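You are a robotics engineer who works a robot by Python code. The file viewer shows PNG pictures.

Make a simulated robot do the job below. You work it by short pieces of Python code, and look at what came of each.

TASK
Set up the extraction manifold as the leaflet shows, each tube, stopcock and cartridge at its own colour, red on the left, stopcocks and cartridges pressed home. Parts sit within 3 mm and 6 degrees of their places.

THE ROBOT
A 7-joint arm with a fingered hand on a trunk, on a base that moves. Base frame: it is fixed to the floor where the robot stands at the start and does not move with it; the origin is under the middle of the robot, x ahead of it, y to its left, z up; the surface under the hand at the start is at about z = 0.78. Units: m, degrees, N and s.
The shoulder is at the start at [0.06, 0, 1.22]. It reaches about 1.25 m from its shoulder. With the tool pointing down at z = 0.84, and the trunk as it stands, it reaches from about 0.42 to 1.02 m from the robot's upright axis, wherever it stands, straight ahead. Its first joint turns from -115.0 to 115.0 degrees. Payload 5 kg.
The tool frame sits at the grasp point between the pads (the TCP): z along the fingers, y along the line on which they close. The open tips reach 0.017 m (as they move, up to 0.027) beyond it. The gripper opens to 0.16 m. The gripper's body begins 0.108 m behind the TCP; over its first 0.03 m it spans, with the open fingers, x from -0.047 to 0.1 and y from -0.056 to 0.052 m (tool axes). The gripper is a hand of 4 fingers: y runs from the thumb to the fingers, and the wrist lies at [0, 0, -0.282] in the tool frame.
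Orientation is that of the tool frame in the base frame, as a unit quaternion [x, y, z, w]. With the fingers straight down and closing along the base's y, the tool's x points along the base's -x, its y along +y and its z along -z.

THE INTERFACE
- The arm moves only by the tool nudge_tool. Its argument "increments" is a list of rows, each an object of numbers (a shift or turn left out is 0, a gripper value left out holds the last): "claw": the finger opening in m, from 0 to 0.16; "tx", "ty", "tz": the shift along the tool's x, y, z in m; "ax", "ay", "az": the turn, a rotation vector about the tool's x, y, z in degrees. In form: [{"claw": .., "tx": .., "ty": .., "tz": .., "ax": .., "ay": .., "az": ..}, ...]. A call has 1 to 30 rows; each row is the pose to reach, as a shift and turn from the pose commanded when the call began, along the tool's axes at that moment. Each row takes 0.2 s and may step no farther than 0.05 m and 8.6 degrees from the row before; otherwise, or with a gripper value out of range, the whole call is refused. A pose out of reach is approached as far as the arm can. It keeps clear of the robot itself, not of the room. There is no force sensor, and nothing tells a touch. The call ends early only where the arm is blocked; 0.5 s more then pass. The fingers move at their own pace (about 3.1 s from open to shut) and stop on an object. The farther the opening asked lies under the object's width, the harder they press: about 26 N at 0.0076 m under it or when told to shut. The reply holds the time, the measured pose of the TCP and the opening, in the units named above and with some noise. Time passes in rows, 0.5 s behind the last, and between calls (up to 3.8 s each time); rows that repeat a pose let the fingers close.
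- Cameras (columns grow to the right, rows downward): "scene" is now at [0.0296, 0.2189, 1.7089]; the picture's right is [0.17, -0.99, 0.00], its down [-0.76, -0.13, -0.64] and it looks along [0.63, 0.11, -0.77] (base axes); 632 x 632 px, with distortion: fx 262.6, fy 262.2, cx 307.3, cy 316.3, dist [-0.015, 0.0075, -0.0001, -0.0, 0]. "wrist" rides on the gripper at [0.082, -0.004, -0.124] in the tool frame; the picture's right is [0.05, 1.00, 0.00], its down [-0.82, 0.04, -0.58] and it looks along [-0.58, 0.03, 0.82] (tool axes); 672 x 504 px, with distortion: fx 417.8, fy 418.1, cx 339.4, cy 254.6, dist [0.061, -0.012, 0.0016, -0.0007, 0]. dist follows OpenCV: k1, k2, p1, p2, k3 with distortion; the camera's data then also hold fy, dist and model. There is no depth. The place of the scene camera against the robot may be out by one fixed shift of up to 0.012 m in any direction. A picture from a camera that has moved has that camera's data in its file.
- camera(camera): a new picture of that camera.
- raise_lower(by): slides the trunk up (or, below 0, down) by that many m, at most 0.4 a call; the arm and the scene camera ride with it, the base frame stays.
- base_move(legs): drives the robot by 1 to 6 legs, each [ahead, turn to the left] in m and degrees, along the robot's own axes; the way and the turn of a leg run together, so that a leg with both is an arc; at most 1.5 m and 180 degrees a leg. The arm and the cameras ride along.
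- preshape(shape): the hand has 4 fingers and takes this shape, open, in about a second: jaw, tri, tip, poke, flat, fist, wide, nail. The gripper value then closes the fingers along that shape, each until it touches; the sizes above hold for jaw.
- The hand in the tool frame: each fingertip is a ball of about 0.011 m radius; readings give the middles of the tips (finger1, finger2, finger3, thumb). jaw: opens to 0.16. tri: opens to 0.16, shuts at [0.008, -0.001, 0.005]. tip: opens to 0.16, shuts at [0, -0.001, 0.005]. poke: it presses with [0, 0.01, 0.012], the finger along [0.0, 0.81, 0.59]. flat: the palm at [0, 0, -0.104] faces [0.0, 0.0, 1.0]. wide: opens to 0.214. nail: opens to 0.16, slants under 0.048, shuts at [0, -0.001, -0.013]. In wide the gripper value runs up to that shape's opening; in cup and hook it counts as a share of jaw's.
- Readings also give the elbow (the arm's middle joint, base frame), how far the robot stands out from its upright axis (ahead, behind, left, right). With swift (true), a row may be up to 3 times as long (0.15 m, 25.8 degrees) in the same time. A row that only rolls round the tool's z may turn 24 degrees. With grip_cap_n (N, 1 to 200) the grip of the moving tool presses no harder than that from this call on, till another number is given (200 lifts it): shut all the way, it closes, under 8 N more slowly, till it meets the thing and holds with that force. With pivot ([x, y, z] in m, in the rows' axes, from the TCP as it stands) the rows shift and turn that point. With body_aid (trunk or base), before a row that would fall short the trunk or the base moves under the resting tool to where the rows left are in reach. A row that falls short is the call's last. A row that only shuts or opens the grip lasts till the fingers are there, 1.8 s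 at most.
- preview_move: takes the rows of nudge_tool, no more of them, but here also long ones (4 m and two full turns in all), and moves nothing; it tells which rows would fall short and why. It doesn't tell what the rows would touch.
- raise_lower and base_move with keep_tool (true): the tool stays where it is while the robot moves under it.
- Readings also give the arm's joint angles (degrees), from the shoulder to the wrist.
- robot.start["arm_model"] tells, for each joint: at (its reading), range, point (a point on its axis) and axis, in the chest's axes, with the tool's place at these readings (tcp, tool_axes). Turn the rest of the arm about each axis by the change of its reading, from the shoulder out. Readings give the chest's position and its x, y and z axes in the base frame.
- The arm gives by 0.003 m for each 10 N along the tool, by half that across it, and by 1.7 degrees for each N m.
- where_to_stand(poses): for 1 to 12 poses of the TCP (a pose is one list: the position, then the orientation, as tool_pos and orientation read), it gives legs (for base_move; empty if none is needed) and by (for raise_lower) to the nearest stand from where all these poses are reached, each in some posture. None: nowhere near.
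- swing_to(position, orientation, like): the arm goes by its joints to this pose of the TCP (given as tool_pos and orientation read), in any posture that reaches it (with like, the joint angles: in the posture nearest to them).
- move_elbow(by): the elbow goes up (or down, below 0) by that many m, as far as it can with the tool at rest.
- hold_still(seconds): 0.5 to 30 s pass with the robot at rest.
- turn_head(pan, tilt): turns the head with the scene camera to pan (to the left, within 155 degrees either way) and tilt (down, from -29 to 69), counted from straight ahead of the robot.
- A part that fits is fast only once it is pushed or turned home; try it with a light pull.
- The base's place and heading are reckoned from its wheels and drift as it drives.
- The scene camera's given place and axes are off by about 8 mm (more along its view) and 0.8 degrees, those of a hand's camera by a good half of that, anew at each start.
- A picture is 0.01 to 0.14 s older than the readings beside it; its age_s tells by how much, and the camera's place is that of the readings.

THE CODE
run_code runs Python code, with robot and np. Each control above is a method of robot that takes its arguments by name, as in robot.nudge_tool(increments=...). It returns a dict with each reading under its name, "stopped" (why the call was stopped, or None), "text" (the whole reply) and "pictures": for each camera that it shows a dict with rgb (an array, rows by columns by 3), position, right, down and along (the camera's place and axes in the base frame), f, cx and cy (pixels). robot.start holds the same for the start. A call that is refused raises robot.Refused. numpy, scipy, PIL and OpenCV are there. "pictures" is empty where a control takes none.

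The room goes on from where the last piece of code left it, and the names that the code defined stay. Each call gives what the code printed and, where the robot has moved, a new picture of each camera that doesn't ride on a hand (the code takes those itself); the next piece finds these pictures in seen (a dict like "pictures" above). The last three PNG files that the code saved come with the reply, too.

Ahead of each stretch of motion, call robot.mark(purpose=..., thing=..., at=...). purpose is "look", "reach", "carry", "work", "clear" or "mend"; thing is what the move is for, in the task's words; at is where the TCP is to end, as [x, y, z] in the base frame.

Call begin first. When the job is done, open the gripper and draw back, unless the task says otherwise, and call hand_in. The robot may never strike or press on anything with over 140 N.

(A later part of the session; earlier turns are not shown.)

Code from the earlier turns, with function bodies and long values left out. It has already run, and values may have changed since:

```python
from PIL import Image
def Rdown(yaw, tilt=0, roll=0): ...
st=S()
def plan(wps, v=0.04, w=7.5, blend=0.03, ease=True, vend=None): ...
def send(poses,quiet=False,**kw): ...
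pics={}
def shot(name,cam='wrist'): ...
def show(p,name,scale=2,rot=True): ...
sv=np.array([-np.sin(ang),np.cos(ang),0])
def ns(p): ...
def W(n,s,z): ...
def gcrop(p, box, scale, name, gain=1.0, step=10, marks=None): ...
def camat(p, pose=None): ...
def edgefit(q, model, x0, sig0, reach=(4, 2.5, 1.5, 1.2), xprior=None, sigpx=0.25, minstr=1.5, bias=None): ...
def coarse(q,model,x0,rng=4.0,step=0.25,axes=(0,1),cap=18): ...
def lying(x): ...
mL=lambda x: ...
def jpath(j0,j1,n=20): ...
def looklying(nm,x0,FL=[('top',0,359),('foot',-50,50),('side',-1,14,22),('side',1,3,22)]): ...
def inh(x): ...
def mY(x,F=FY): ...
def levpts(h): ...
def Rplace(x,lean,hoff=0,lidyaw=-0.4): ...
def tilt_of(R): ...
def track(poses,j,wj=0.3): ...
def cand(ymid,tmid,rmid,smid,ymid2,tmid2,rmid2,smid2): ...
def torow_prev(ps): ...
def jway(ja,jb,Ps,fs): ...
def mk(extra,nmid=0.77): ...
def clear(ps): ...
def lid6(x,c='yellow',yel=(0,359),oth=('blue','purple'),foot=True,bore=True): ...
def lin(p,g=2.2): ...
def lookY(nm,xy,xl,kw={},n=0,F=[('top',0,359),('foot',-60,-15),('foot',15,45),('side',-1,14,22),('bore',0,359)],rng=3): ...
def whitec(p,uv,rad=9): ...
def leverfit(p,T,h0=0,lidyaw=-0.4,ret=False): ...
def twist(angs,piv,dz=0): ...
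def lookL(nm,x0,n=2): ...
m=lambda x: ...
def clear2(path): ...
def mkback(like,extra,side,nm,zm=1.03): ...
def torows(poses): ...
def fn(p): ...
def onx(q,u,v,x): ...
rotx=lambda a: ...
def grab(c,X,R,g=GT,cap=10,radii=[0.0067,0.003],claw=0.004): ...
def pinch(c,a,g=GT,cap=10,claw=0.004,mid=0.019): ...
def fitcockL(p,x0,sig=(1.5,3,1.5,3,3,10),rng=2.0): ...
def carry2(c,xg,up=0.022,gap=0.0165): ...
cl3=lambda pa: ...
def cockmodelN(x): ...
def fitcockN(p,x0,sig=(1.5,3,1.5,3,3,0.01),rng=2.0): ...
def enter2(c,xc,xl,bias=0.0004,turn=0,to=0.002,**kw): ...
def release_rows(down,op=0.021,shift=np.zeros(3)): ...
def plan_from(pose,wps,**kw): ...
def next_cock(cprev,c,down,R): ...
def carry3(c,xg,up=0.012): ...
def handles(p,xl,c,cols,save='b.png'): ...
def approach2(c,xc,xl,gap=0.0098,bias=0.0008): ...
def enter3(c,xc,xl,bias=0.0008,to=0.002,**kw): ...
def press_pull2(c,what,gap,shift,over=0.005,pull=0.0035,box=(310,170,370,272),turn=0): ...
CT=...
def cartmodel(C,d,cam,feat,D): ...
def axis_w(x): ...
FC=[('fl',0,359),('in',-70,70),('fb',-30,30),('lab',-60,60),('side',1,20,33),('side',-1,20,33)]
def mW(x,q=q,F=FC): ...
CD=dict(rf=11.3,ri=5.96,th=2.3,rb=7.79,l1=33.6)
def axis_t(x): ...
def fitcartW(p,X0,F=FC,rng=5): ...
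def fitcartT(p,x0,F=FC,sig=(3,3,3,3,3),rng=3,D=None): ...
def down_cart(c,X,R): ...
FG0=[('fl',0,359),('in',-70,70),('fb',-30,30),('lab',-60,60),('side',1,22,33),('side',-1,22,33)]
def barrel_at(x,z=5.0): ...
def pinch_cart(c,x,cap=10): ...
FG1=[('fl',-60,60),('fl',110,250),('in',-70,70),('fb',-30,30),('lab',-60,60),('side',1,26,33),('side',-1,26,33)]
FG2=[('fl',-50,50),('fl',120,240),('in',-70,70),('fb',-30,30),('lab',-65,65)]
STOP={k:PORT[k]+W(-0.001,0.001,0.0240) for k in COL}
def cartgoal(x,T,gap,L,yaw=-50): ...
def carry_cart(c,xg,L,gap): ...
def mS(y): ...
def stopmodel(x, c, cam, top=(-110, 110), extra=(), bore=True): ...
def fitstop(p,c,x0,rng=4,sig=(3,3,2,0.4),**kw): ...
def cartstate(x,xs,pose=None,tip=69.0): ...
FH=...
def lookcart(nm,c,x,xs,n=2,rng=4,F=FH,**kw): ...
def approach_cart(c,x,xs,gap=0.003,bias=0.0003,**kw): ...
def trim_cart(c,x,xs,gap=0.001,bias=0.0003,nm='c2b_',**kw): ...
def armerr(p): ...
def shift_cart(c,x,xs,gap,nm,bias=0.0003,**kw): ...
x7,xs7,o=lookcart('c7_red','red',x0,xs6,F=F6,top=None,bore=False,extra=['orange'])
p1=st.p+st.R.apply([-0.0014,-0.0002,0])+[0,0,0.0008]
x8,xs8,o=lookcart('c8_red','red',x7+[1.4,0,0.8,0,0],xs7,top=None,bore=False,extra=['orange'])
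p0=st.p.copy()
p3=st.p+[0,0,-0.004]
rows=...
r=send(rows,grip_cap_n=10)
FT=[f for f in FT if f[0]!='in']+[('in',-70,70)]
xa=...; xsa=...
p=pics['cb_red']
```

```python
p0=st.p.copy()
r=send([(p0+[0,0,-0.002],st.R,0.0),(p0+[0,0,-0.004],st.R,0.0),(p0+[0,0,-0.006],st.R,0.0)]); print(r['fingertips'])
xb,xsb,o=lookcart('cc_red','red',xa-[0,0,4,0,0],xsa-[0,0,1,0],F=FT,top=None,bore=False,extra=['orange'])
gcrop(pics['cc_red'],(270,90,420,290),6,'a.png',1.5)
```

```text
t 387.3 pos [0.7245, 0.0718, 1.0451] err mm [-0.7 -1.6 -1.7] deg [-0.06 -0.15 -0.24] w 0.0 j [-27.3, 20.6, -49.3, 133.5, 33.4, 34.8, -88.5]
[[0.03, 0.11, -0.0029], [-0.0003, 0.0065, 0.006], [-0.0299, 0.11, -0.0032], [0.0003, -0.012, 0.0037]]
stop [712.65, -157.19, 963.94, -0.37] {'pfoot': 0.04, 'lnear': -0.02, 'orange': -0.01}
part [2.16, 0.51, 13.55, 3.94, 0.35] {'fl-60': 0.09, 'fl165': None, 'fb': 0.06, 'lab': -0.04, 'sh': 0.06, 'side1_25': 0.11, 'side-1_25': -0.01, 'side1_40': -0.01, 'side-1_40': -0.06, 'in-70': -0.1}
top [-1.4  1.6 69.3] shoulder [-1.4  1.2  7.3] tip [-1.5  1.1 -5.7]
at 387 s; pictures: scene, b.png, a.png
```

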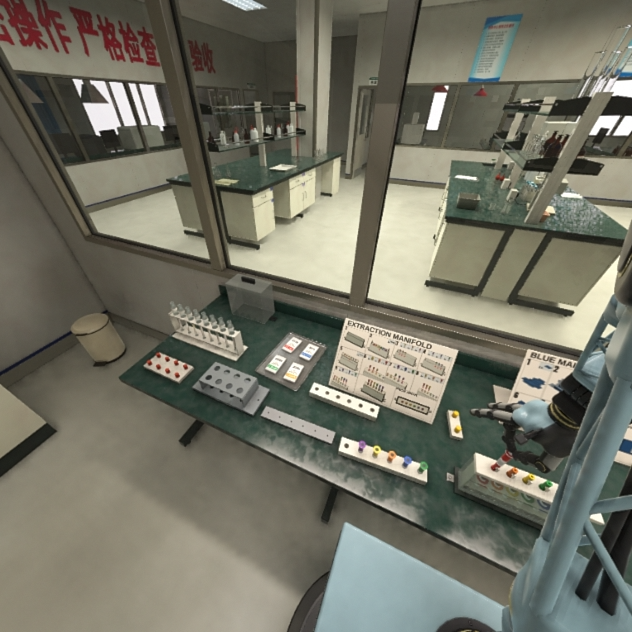

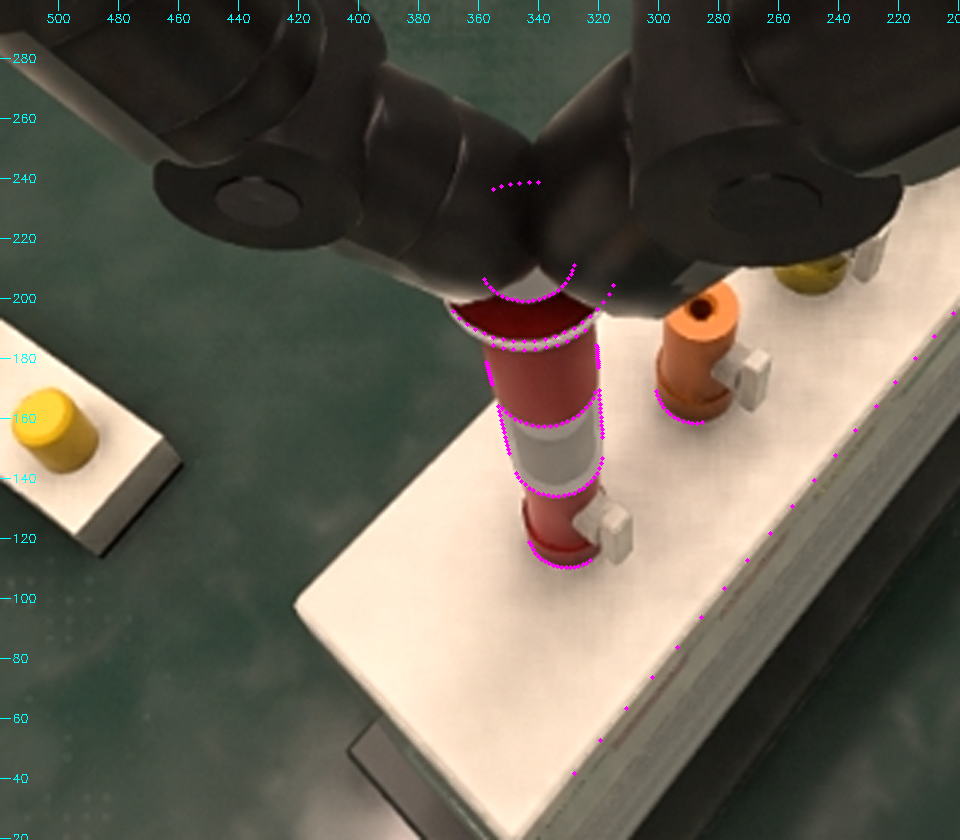

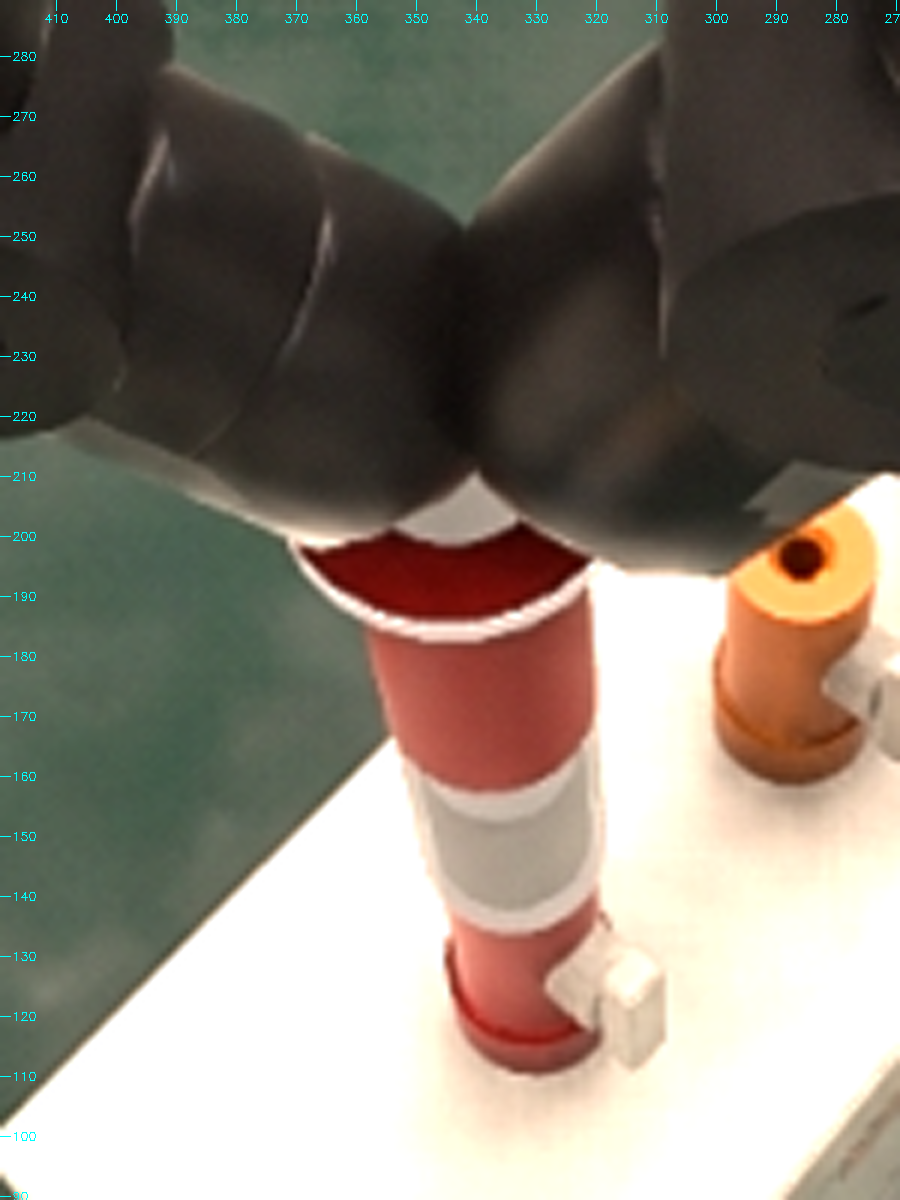

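```python
p0=st.p.copy()
r=send([(p0+[0,0,-0.0025],st.R,None),(p0+[0,0,-0.005],st.R,None),(p0+[0,0,-0.007],st.R,None)]); print(r['fingertips'])
FT2=[('fl',-40,40),('fb',-30,30),('lab',-60,60),('ring',-70,70,'sh'),('side',1,25,32),('side',-1,25,32),('side',1,40,58,'rl'),('side',-1,40,58,'rl')]
xb2,xsb2,o=lookcart('cd_red','red',xb-[0,0,2,0,0],xsb-[0,0,3,0],F=FT2,top=None,bore=False,extra=['orange'])
Image.fromarray(np.hstack([gcrop(pics[k],(300,100,385,260),8,None,1.2) for k in ('cc_red','cd_red')])).save('a.png')
```

```text
t 388.4 pos [0.7256, 0.0728, 1.0435] err mm [ 0.4 -0.6  3.7] deg [ 0.05 -0.18 -0.24] w 0.0 j [-26.6, 20.9, -48.7, 133.5, 34.0, 34.5, -89.1]
[[0.0298, 0.0975, 0.0044], [0.0005, 0.0059, 0.0049], [-0.0299, 0.0961, 0.0043], [0.0003, -0.012, 0.0037]]
stop [711.15, -156.75, 960.13, -0.37] {'pfoot': 0.03, 'lnear': -0.03, 'orange': -0.02}
part [3.81, -0.66, 10.46, 3.47, -0.25] {'fl-40': -0.44, 'fb': 0.16, 'lab': 0.63, 'sh': -0.15, 'side1_25': 0.04, 'side-1_25': -0.01, 'side1_40': -0.02, 'side-1_40': -0.01}
top [-2.   1.6 69.1] shoulder [-1.3  1.   7.1] tip [-1.1  0.9 -5.9]
at 388 s; pictures: scene, b.png, a.png
```

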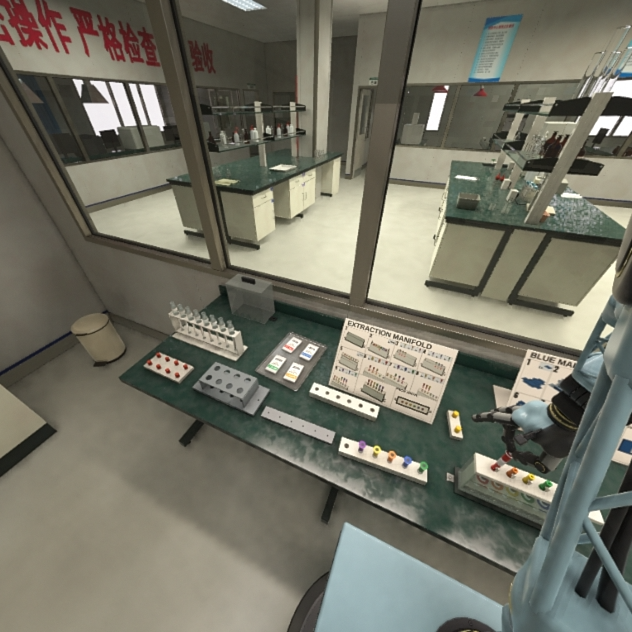

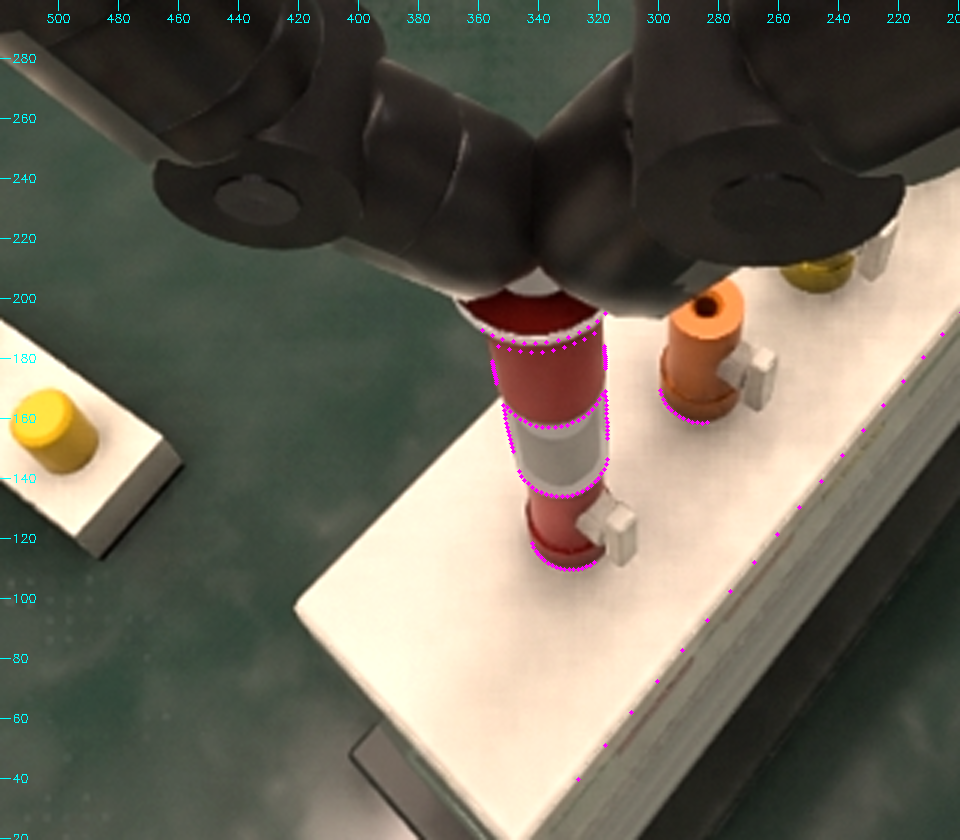

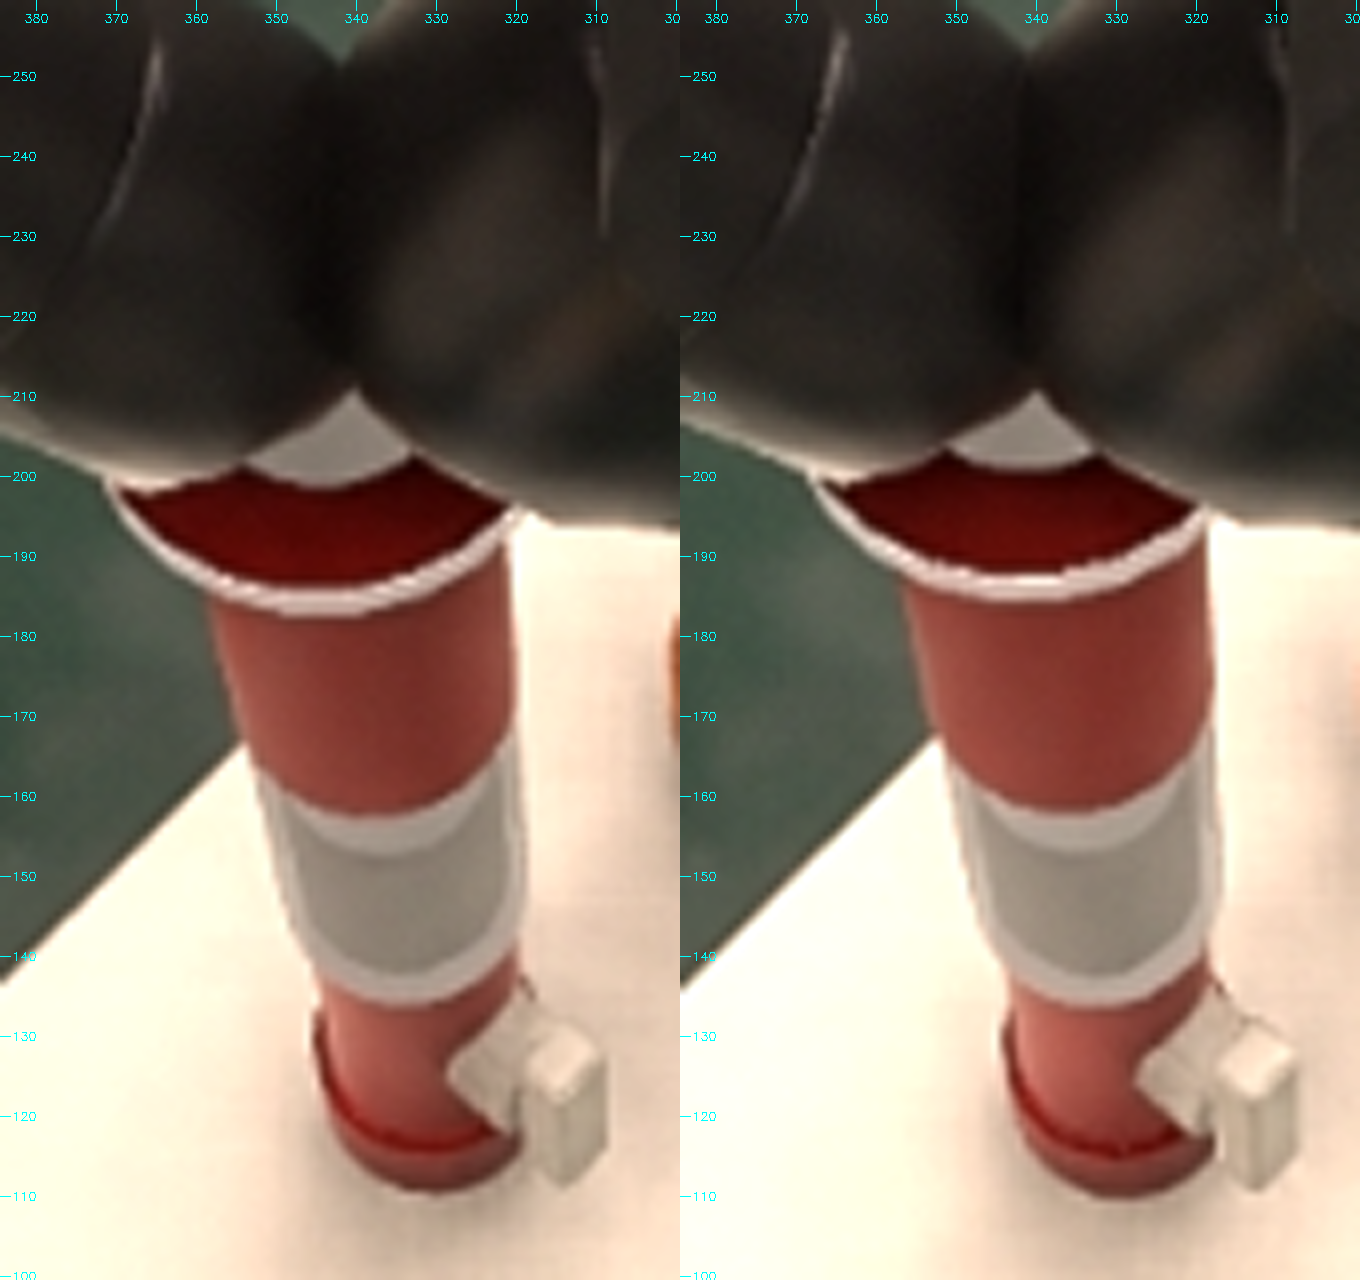

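```python
p0=st.p.copy()
r=send([(p0+[0,0,-0.0018],st.R,None),(p0+[0,0,-0.003],st.R,None)]); print(r['fingertips'])
shot('ce_red'); shot('ce_red')
Image.fromarray(np.hstack([gcrop(pics[k],(300,100,365,220),7,None,1.2) for k in ('cc_red','cd_red','ce_red')])).save('a.png')
```

```text
t 389.2 pos [0.7252, 0.0726, 1.0432] err mm [ 0.  -0.8  6.4] deg [ 0.02 -0.29 -0.13] w 0.0 j [-26.5, 20.8, -48.6, 133.6, 34.0, 34.4, -89.1]
[[0.0297, 0.0947, 0.0048], [0.0005, 0.0059, 0.0049], [-0.0299, 0.0941, 0.0053], [0.0003, -0.012, 0.0037]]
at 389 s; pictures: scene, a.png
```

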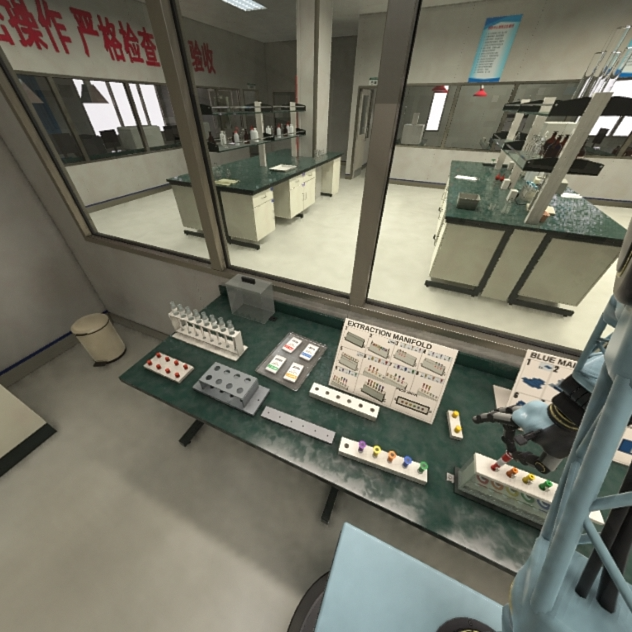

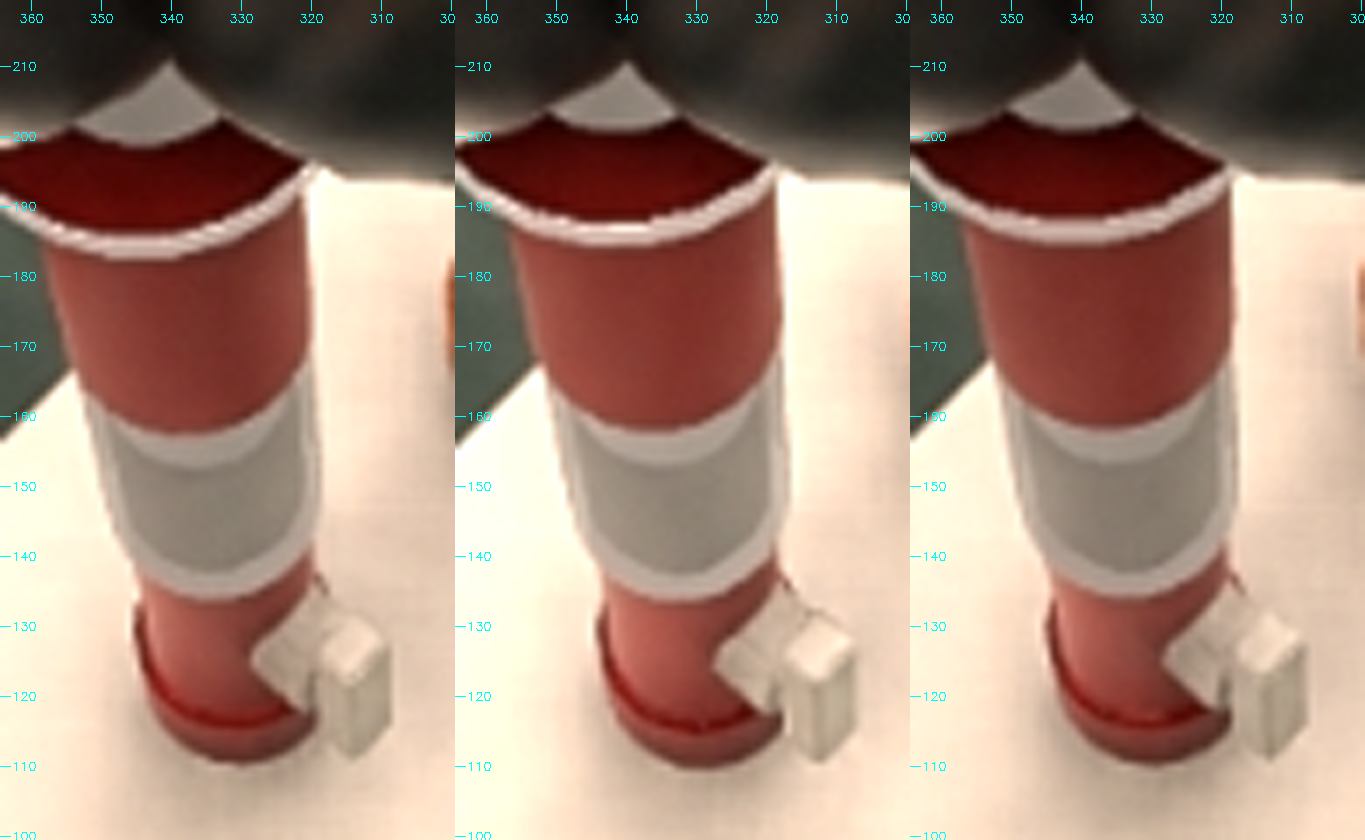

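```python
p=pics['gc0_red']; q=camat(p); e0=np.array(p['tool_pos'])-p['cmd'][0]
for k,F_ in [('red',FC[:2]),('purple',[('fl',20,290),('in',-70,70)]),('yellow',[('fl',0,359),('in',-70,70)])]:
    m=lambda x:cartmodel(W(*(x[:3]*1e-3)),np.array([0,0,-1.]),q['position'],F_,CD); y=coarse(q,m,np.r_[ns(CT[k])[:2]*1e3,861.8],6,0.25)
    x,inf,_,_=edgefit(q,m,y,[3,3,0.01],reach=(2,1.5)); print(k,(x+ns(e0)*1e3).round(1),(ns(CT[k])*1e3).round(1),inf)
GC=np.array([0.0014,0.0009,-0.0115]); PC=np.array([1.5,0.3,5.0]); RC=Rdown(18.3-50)*rotx(-2.5); OPC=0.036
def next_cart(c,cprev,lift=0.020):
    tgt=CT[c]+[0,0,0.001]-RC.apply(GC); p0=st.p.copy(); s0=p0@sv
    robot.mark(purpose='reach',thing=c+' cartridge',at=list(tgt))
    zt=max(p0[2]+lift,1.060)
    wps=[(p0*[1,1,0]+[0,0,zt-0.004],st.R,0.004,0.02),(W(0.70,s0+0.04,zt+0.004),RC,0.02),(W(0.69,-0.10,zt+0.002),RC,OPC),(tgt+W(0.002,-0.035,0.09),RC,OPC),(tgt+[0,0,0.034],RC,OPC,0.03)]
    if s0>-0.17: wps.pop(1)
    ps=plan(wps,v=0.046,blend=0.025); t=torow_prev(ps); print(len(ps),t); assert t.startswith('every')
    send(ps); shot('hc_'+c); p=shot('hc_'+c)
    x,inf,uv,sd=fitcartW(p,CT[c]+[0,0,0.001],rng=6); print(x.round(2).tolist(),inf,'arm',armerr(p).round(1)); gcrop(p,(270,125,410,250),8,'a.png',1.2,marks=uv); show(p,'b.png',2,True)
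    return x,p
x,p=next_cart('orange','red')
```

```text
red [665.1 247.5 860.8] [663.  246.  860.5] {'fl0': 0.09, 'in-70': -0.07}
purple [668.4 200.3 860.8] [666.  198.  860.5] {'fl20': 0.14, 'in-70': 0.05}
yellow [671.6 153.2 860.8] [669.5 151.4 860.5] {'fl0': -0.18, 'in-70': 0.31}
11 every row is in reach
t 391.9 pos [0.6058, 0.3115, 0.8821] err mm [-1.6  2.9 -1.9] deg [-0.22  0.06 -0.24] w 0.035 j [-36.8, 34.9, -19.3, 138.5, 63.4, 12.9, -82.2]
[672.91, 101.11, 864.98, 0.41, 0.55] {'fl0': -0.0, 'in-70': 0.1, 'fb': -0.02, 'lab': 0.01, 'side1_20': 0.02, 'side-1_20': -0.06} arm [ 0.1  3.  -2.8]
at 392 s; pictures: scene, a.png, b.png
```

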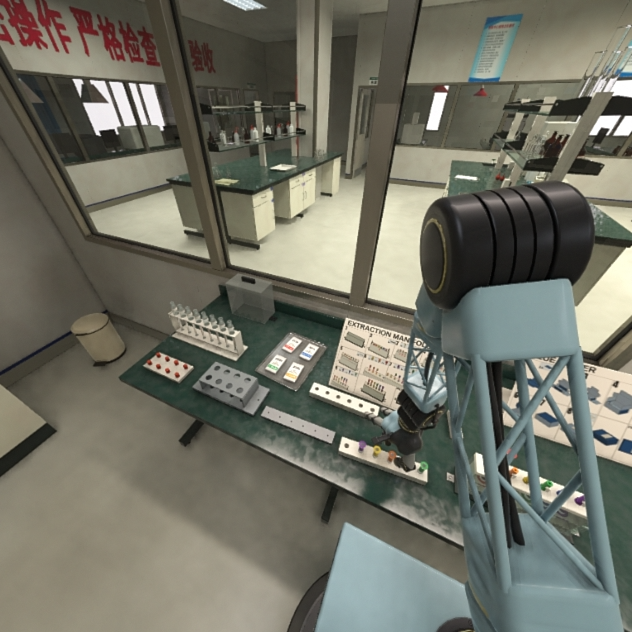

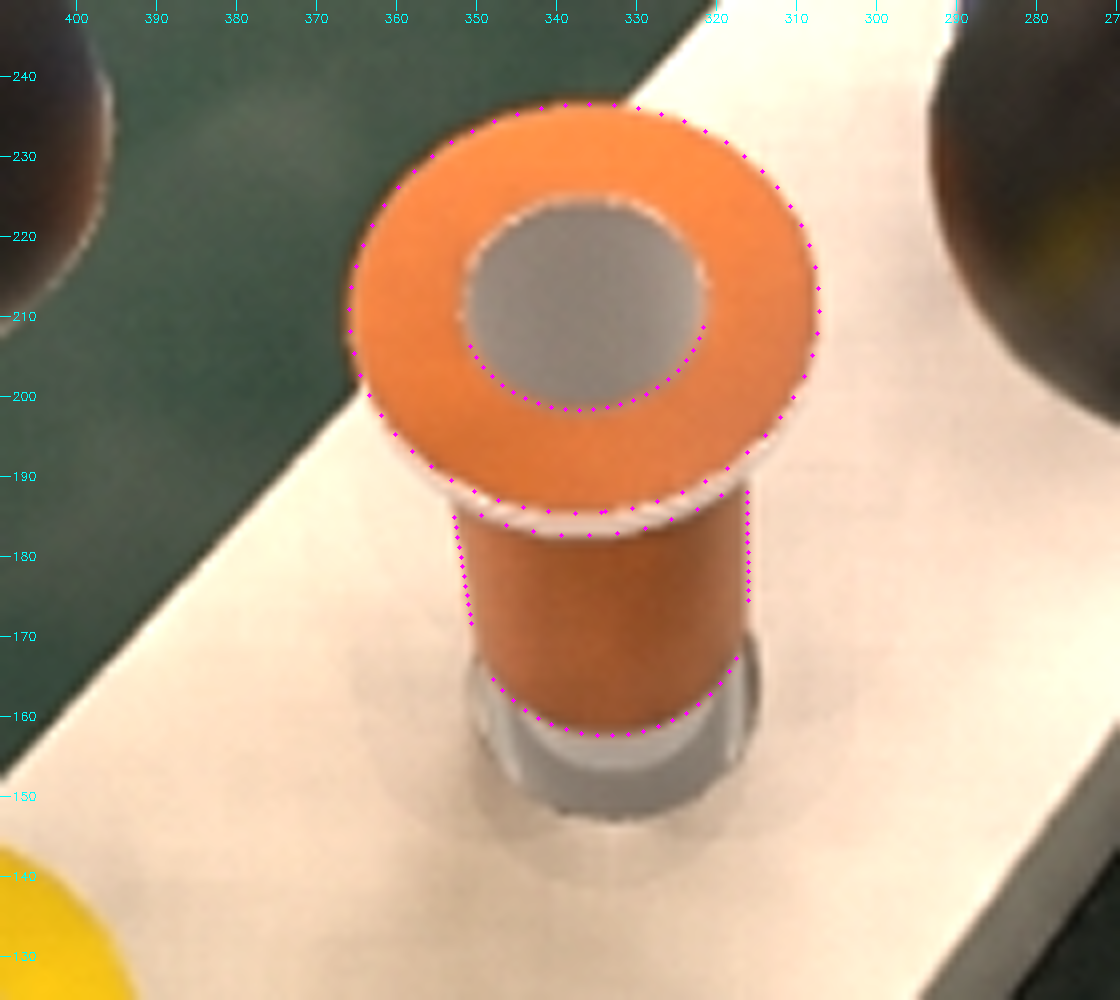

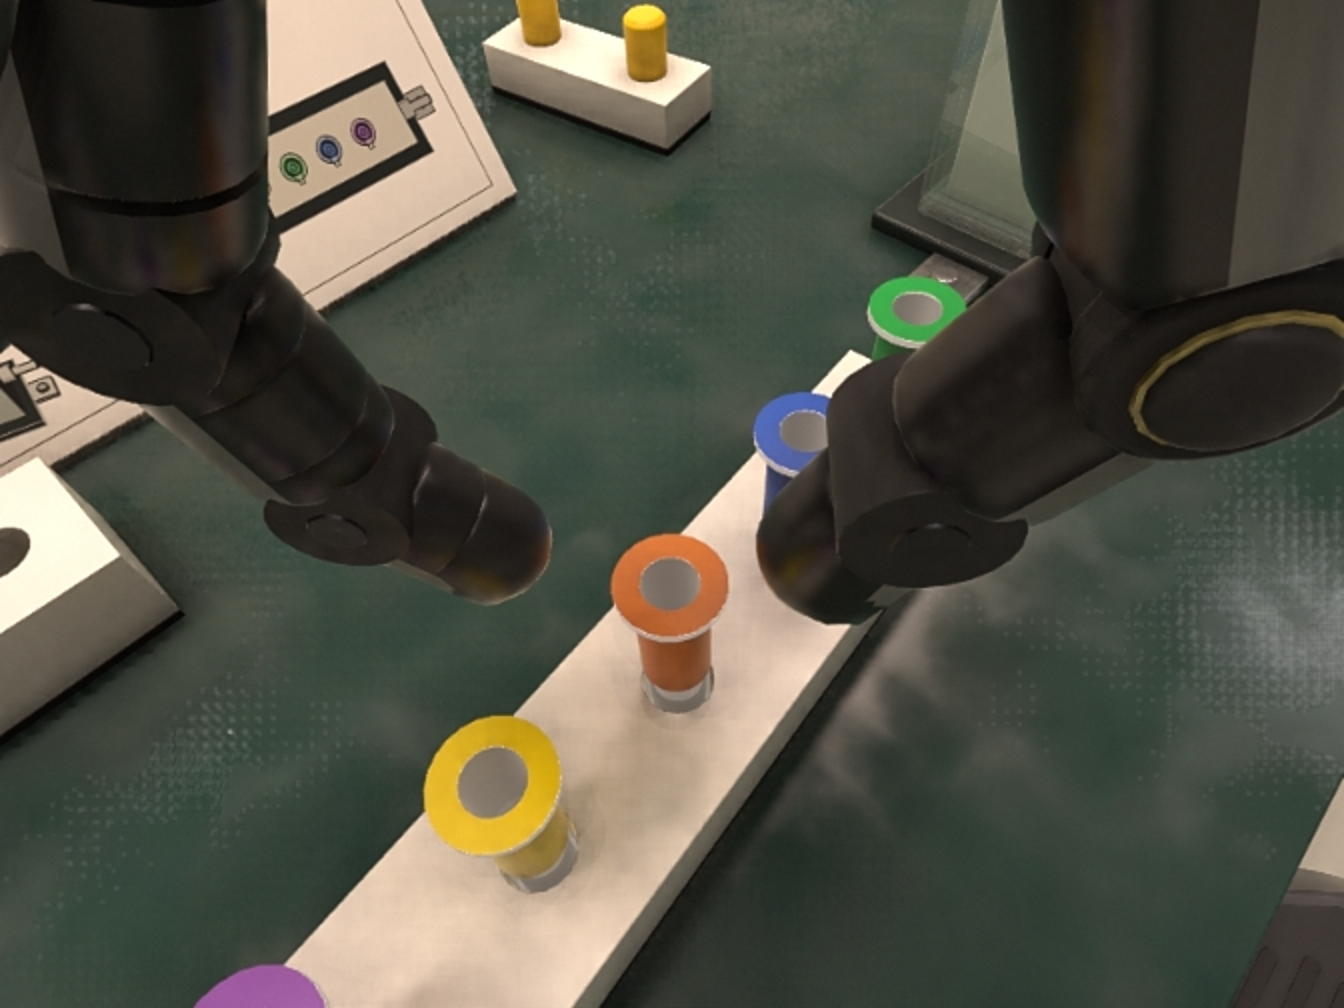

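```python
for k in CT: CT[k]=CT[k]+W(0.0015,0.0010,0.0005)
def true_pos(x,p):
    e=0.5*(armerr(p)+ns(np.array(p['tool_pos'])-p['cmd'][0])*1e3); return W(*((x[:3]+e-np.array([-0.4,0.5,-1.0]))*1e-3))
def down_cart(c,X,R):
    tgt=X-R.apply(GC); h=st.p[2]-tgt[2]
    send([(tgt+[0,0,dz*h],R,None) for dz in (0.86,0.58,0.3,0.08,0)])
    shot('gc0_'+c); p=shot('gc0_'+c)
    x,inf,uv,sd=fitcartT(p,np.r_[GC*1e3,2.5,0.5],F=FG0,rng=4); print(x.round(2),barrel_at(x).round(2),inf)
    assert max(abs(v) for v in inf.values() if v is not None)<0.5
    return x
def pinch_cart(c,x,cap=10):
    e=(barrel_at(x)-PC)*1e-3; e[2]=np.clip(x[2]*1e-3-GC[2],-0.002,0.002); p1=st.p+st.R.apply(e)
    if np.linalg.norm(e[:2])>0.0014:
        send([(st.p+st.R.apply(e*0.7),st.R,0.030),(p1,st.R,0.024)])
        shot('gc1_'+c); p=shot('gc1_'+c); x0=x.copy(); x0[:3]-=e*1e3
        x,inf,uv,sd=fitcartT(p,x0,F=FG1,rng=3); e=(barrel_at(x)-PC)*1e-3; print('second look',x.round(2),(e*1e3).round(2),inf)
        assert np.abs(e).max()<0.003
        p1=st.p+st.R.apply(e*0.8); rows=[(p1,st.R,0.021),(p1,st.R,0.007)]
    else: rows=[(p1,st.R,0.028),(p1,st.R,0.007)]
    x0=x.copy(); x0[:3]-=e*1e3
    r=send(rows,grip_cap_n=cap); print(r['fingertips'])
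    shot('gc2_'+c); p=shot('gc2_'+c)
    x,inf,uv,sd=fitcartT(p,x0,F=FG2,rng=3); print(x.round(2),barrel_at(x).round(2),inf,sd.round(2))
    Image.fromarray(np.hstack([gcrop(p,(300,160,390,290),8,None,1.4),gcrop(p,(300,160,390,290),8,None,1.4,marks=uv)])).save('a.png'); return x
X=true_pos(x,p); print(ns(X))
xa=down_cart('orange',X,RC); xg=pinch_cart('orange',xa)
```

```text
[0.6731 0.1038 0.8636]
t 393.2 pos [0.6066, 0.3085, 0.8503] err mm [-0.8 -0.3 -1.8] deg [-0.19  0.17 -0.24] w 0.035 j [-26.8, 38.0, -8.4, 137.9, 69.9, 6.3, -90.1]
[  1.35   0.93 -11.59   2.53   0.66] [1.54 0.2  5.  ] {'fl0': 0.02, 'in-70': 0.06, 'fb': -0.12, 'lab': -0.02, 'side1_22': 0.08, 'side-1_22': -0.1}
t 395.1 pos [0.6064, 0.3096, 0.8511] err mm [-0.9  0.9 -1.1] deg [-0.19  0.17 -0.24] w 0.0115 j [-26.9, 38.0, -8.5, 137.9, 69.9, 6.4, -89.9]
[[0.0302, 0.1129, -0.0054], [0.0002, 0.0158, 0.0066], [-0.0301, 0.1101, -0.0027], [-0.0001, -0.0173, 0.004]]
[  0.69   1.97 -11.82   4.91   0.49] [0.83 0.52 5.  ] {'fl-50': 0.0, 'fl120': 0.03, 'in-70': 0.01, 'fb': -0.07, 'lab': -0.0} [0.08 0.02 0.13 0.08 0.06]
at 395 s; pictures: scene, a.png
```

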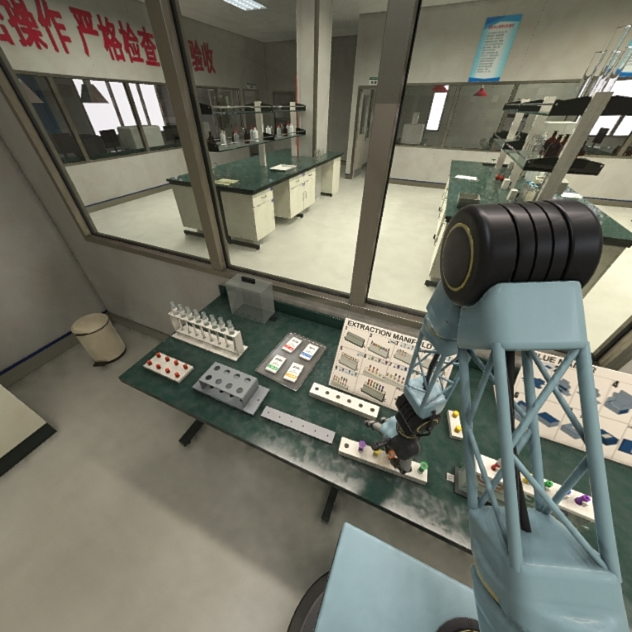

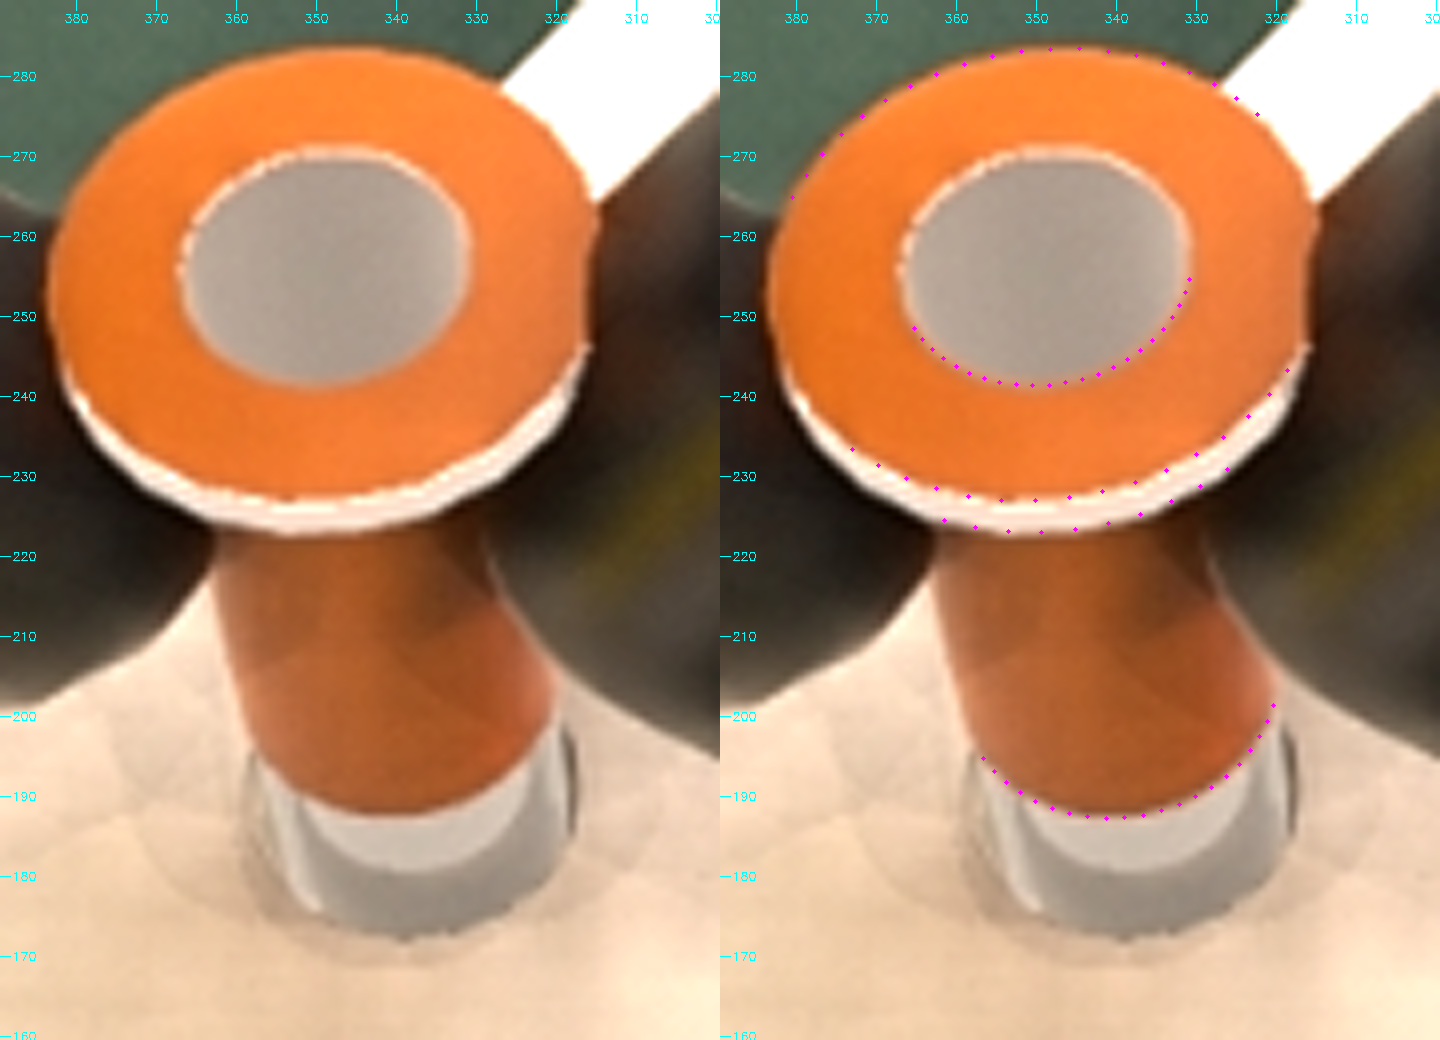

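```python
print(CD,FH,FG2, GC,PC)
print({c:(ns(STOP[c])*1e3).round(1) for c in STOP})
print({c:(ns(CT[c])*1e3).round(1) for c in CT})
p=shot('now_s','scene'); show(p,'a.png',2,True)
p=shot('now_w'); show(p,'b.png',2,True)
```

```text
{'rf': 11.3, 'ri': 5.96, 'th': 2.3, 'rb': 7.79, 'l1': 33.6, 'zsh': 62.0, 'rsh': 7.57, 'rl': 7.6} [('fl', -50, 50), ('fl', 120, 240), ('in', -70, 70), ('fb', -30, 30), ('lab', -65, 65), ('ring', -70, 70, 'sh'), ('side', 1, 40, 58, 'rl'), ('side', -1, 40, 58, 'rl')] [('fl', -50, 50), ('fl', 120, 240), ('in', -70, 70), ('fb', -30, 30), ('lab', -65, 65)] [ 0.0014  0.0009 -0.0115] [1.5 0.3 5. ]
{'red': array([ 711., -158.,  963.]), 'orange': array([ 710.8, -196.1,  963. ]), 'yellow': array([ 710.5, -234.2,  963. ]), 'green': array([ 710.3, -272.3,  963. ]), 'blue': array([ 710.1, -310.4,  963. ]), 'purple': array([ 709.8, -348.5,  963. ])}
{'green': array([682.2,   9. , 861. ]), 'blue': array([678.7,  56.5, 861. ]), 'orange': array([674.5, 104.6, 861. ]), 'yellow': array([671. , 152.4, 861. ]), 'purple': array([667.5, 199. , 861. ]), 'red': array([664.5, 247. , 861. ])}
at 395 s; pictures: a.png, b.png
```

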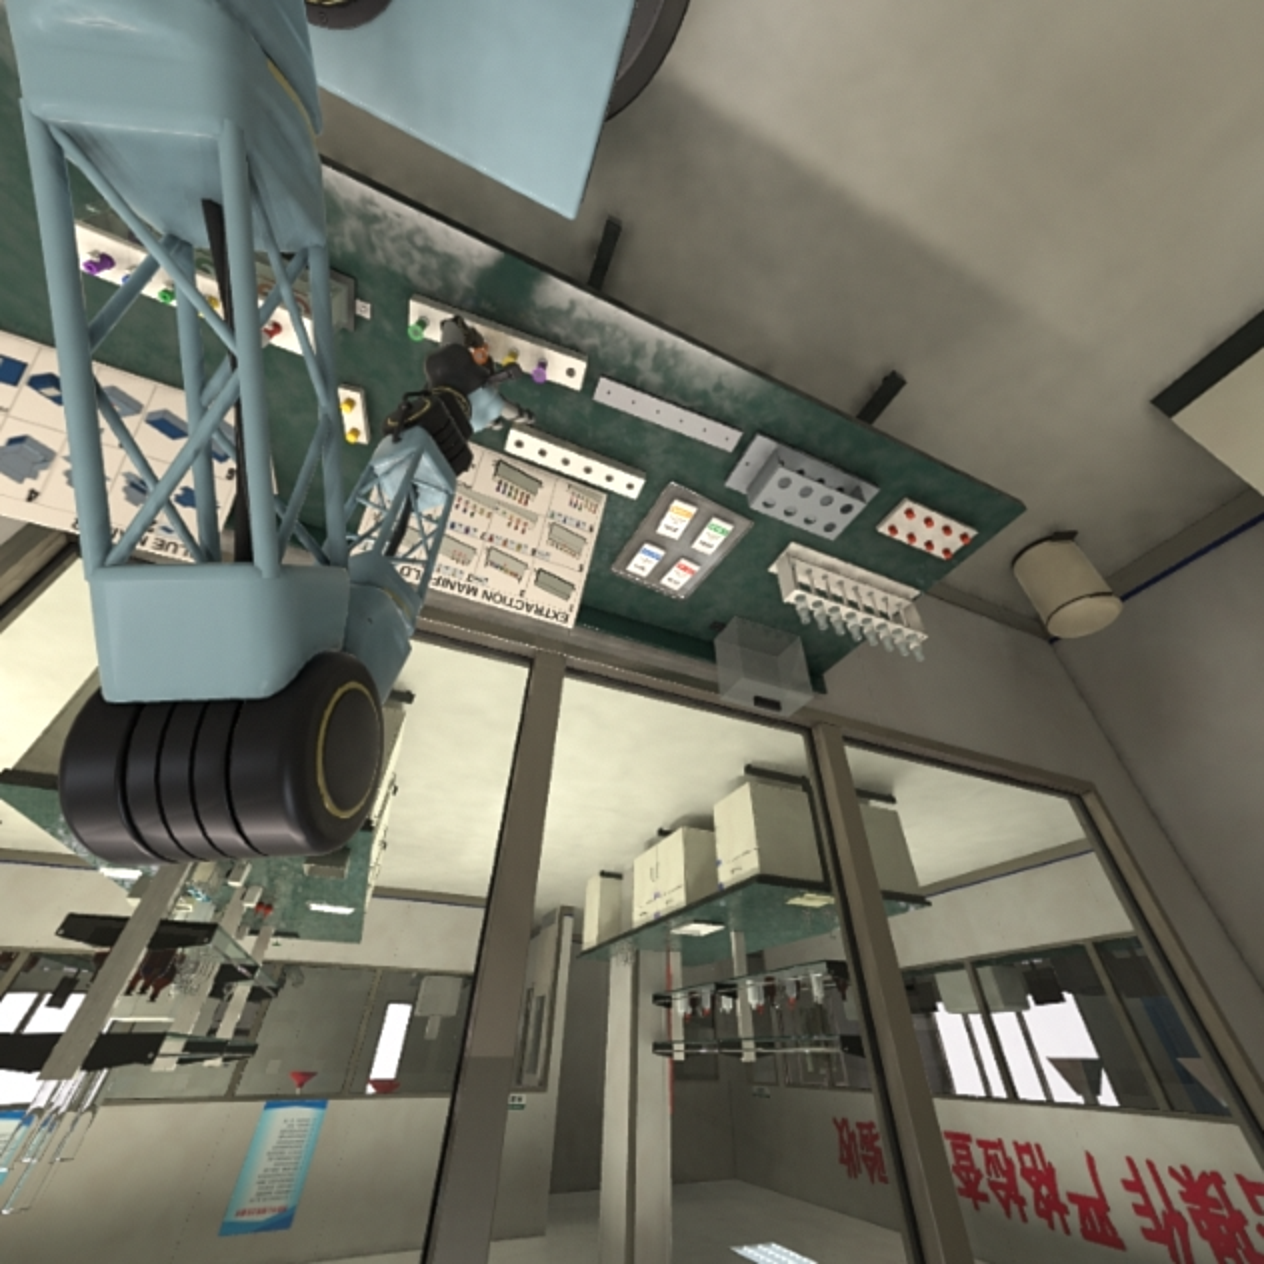

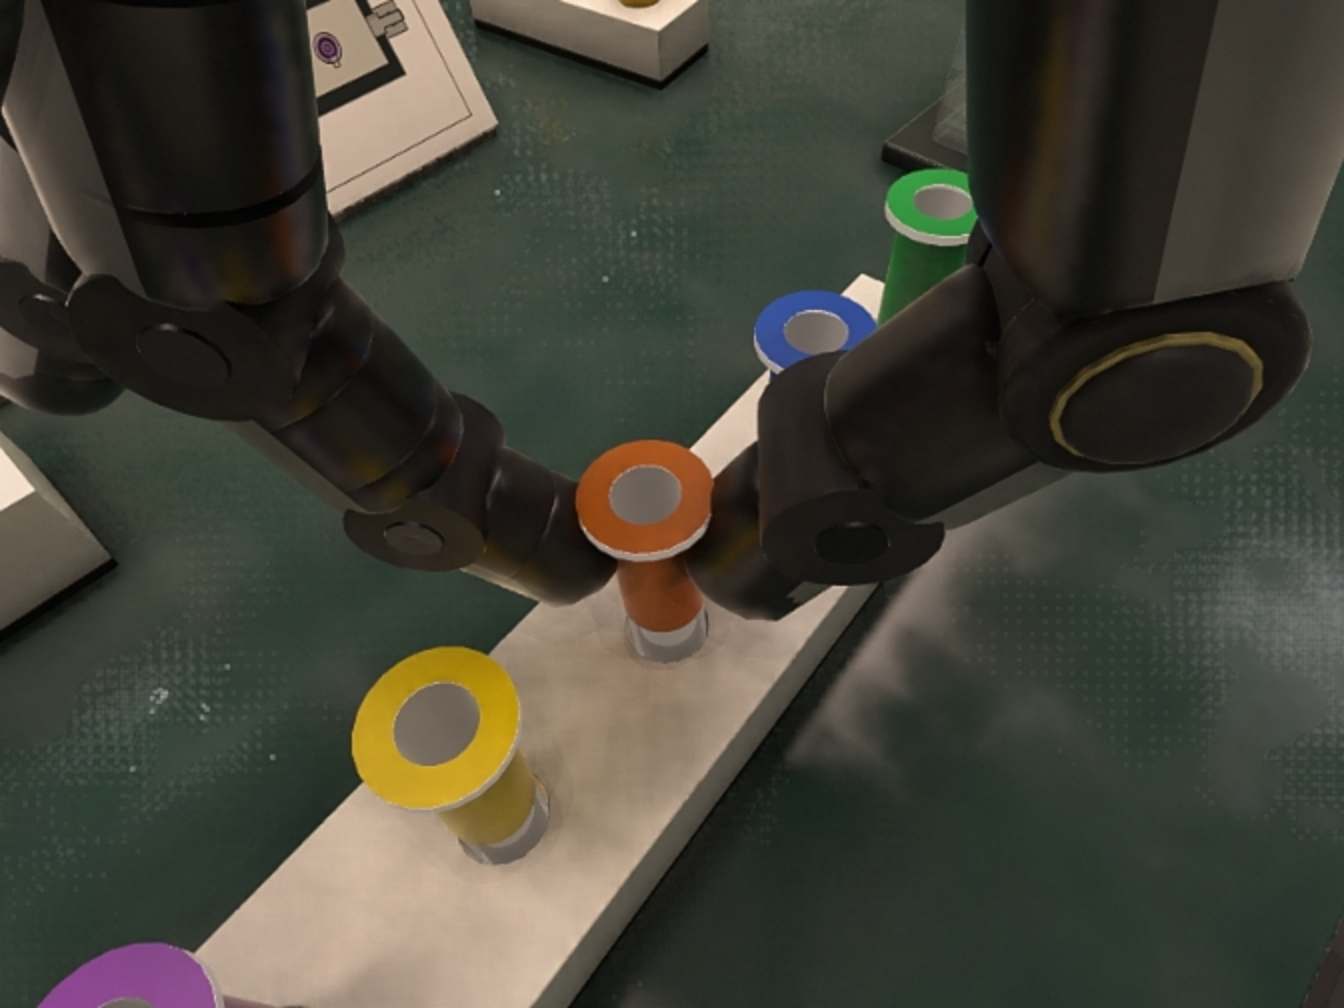

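```python
c='orange'
xe,p=carry_cart(c,xg,0.075,0.010)
xs=np.r_[ns(STOP[c])*1e3,-0.35]
x,xs,o=lookcart('c1_'+c,c,xe,xs,n=1,rng=6,extra=['yellow'])
print('arm',armerr(pics['c1_'+c]).round(1))
show(pics['c1_'+c],'c.png',2,True)
```

```text
15 every row is in reach
t 398.6 pos [0.7337, 0.0365, 1.0345] err mm [-2.9  0.7 -1.6] deg [-0.19  0.16 -0.13] w 0.0114 j [-20.8, 22.9, -48.5, 132.7, 38.3, 35.4, -98.0]
[[0.0297, 0.094, 0.0039], [0.0009, 0.0147, 0.0061], [-0.03, 0.0982, 0.0035], [-0.0001, -0.0173, 0.004]]
stop [714.04, -195.93, 964.71, -0.51] {'top': 0.13, 'csk': -0.61, 'pfoot': 0.03, 'lnear': 0.0, 'yellow': 0.05}
part [0.53, 2.05, -11.8, 4.85, 0.56] {'fl-50': 0.1, 'fl120': 0.03, 'in-70': 0.07, 'fb': -0.08, 'lab': -0.11, 'sh': 0.05, 'side1_40': 0.11, 'side-1_40': -0.09}
top [-3.1 -0.2 83.3] shoulder [-3.1 -0.1 21.3] tip [-3.1 -0.1  8.3]
arm [-1.4  0.3 -3.4]
at 399 s; pictures: scene, a.png, b.png, c.png
```

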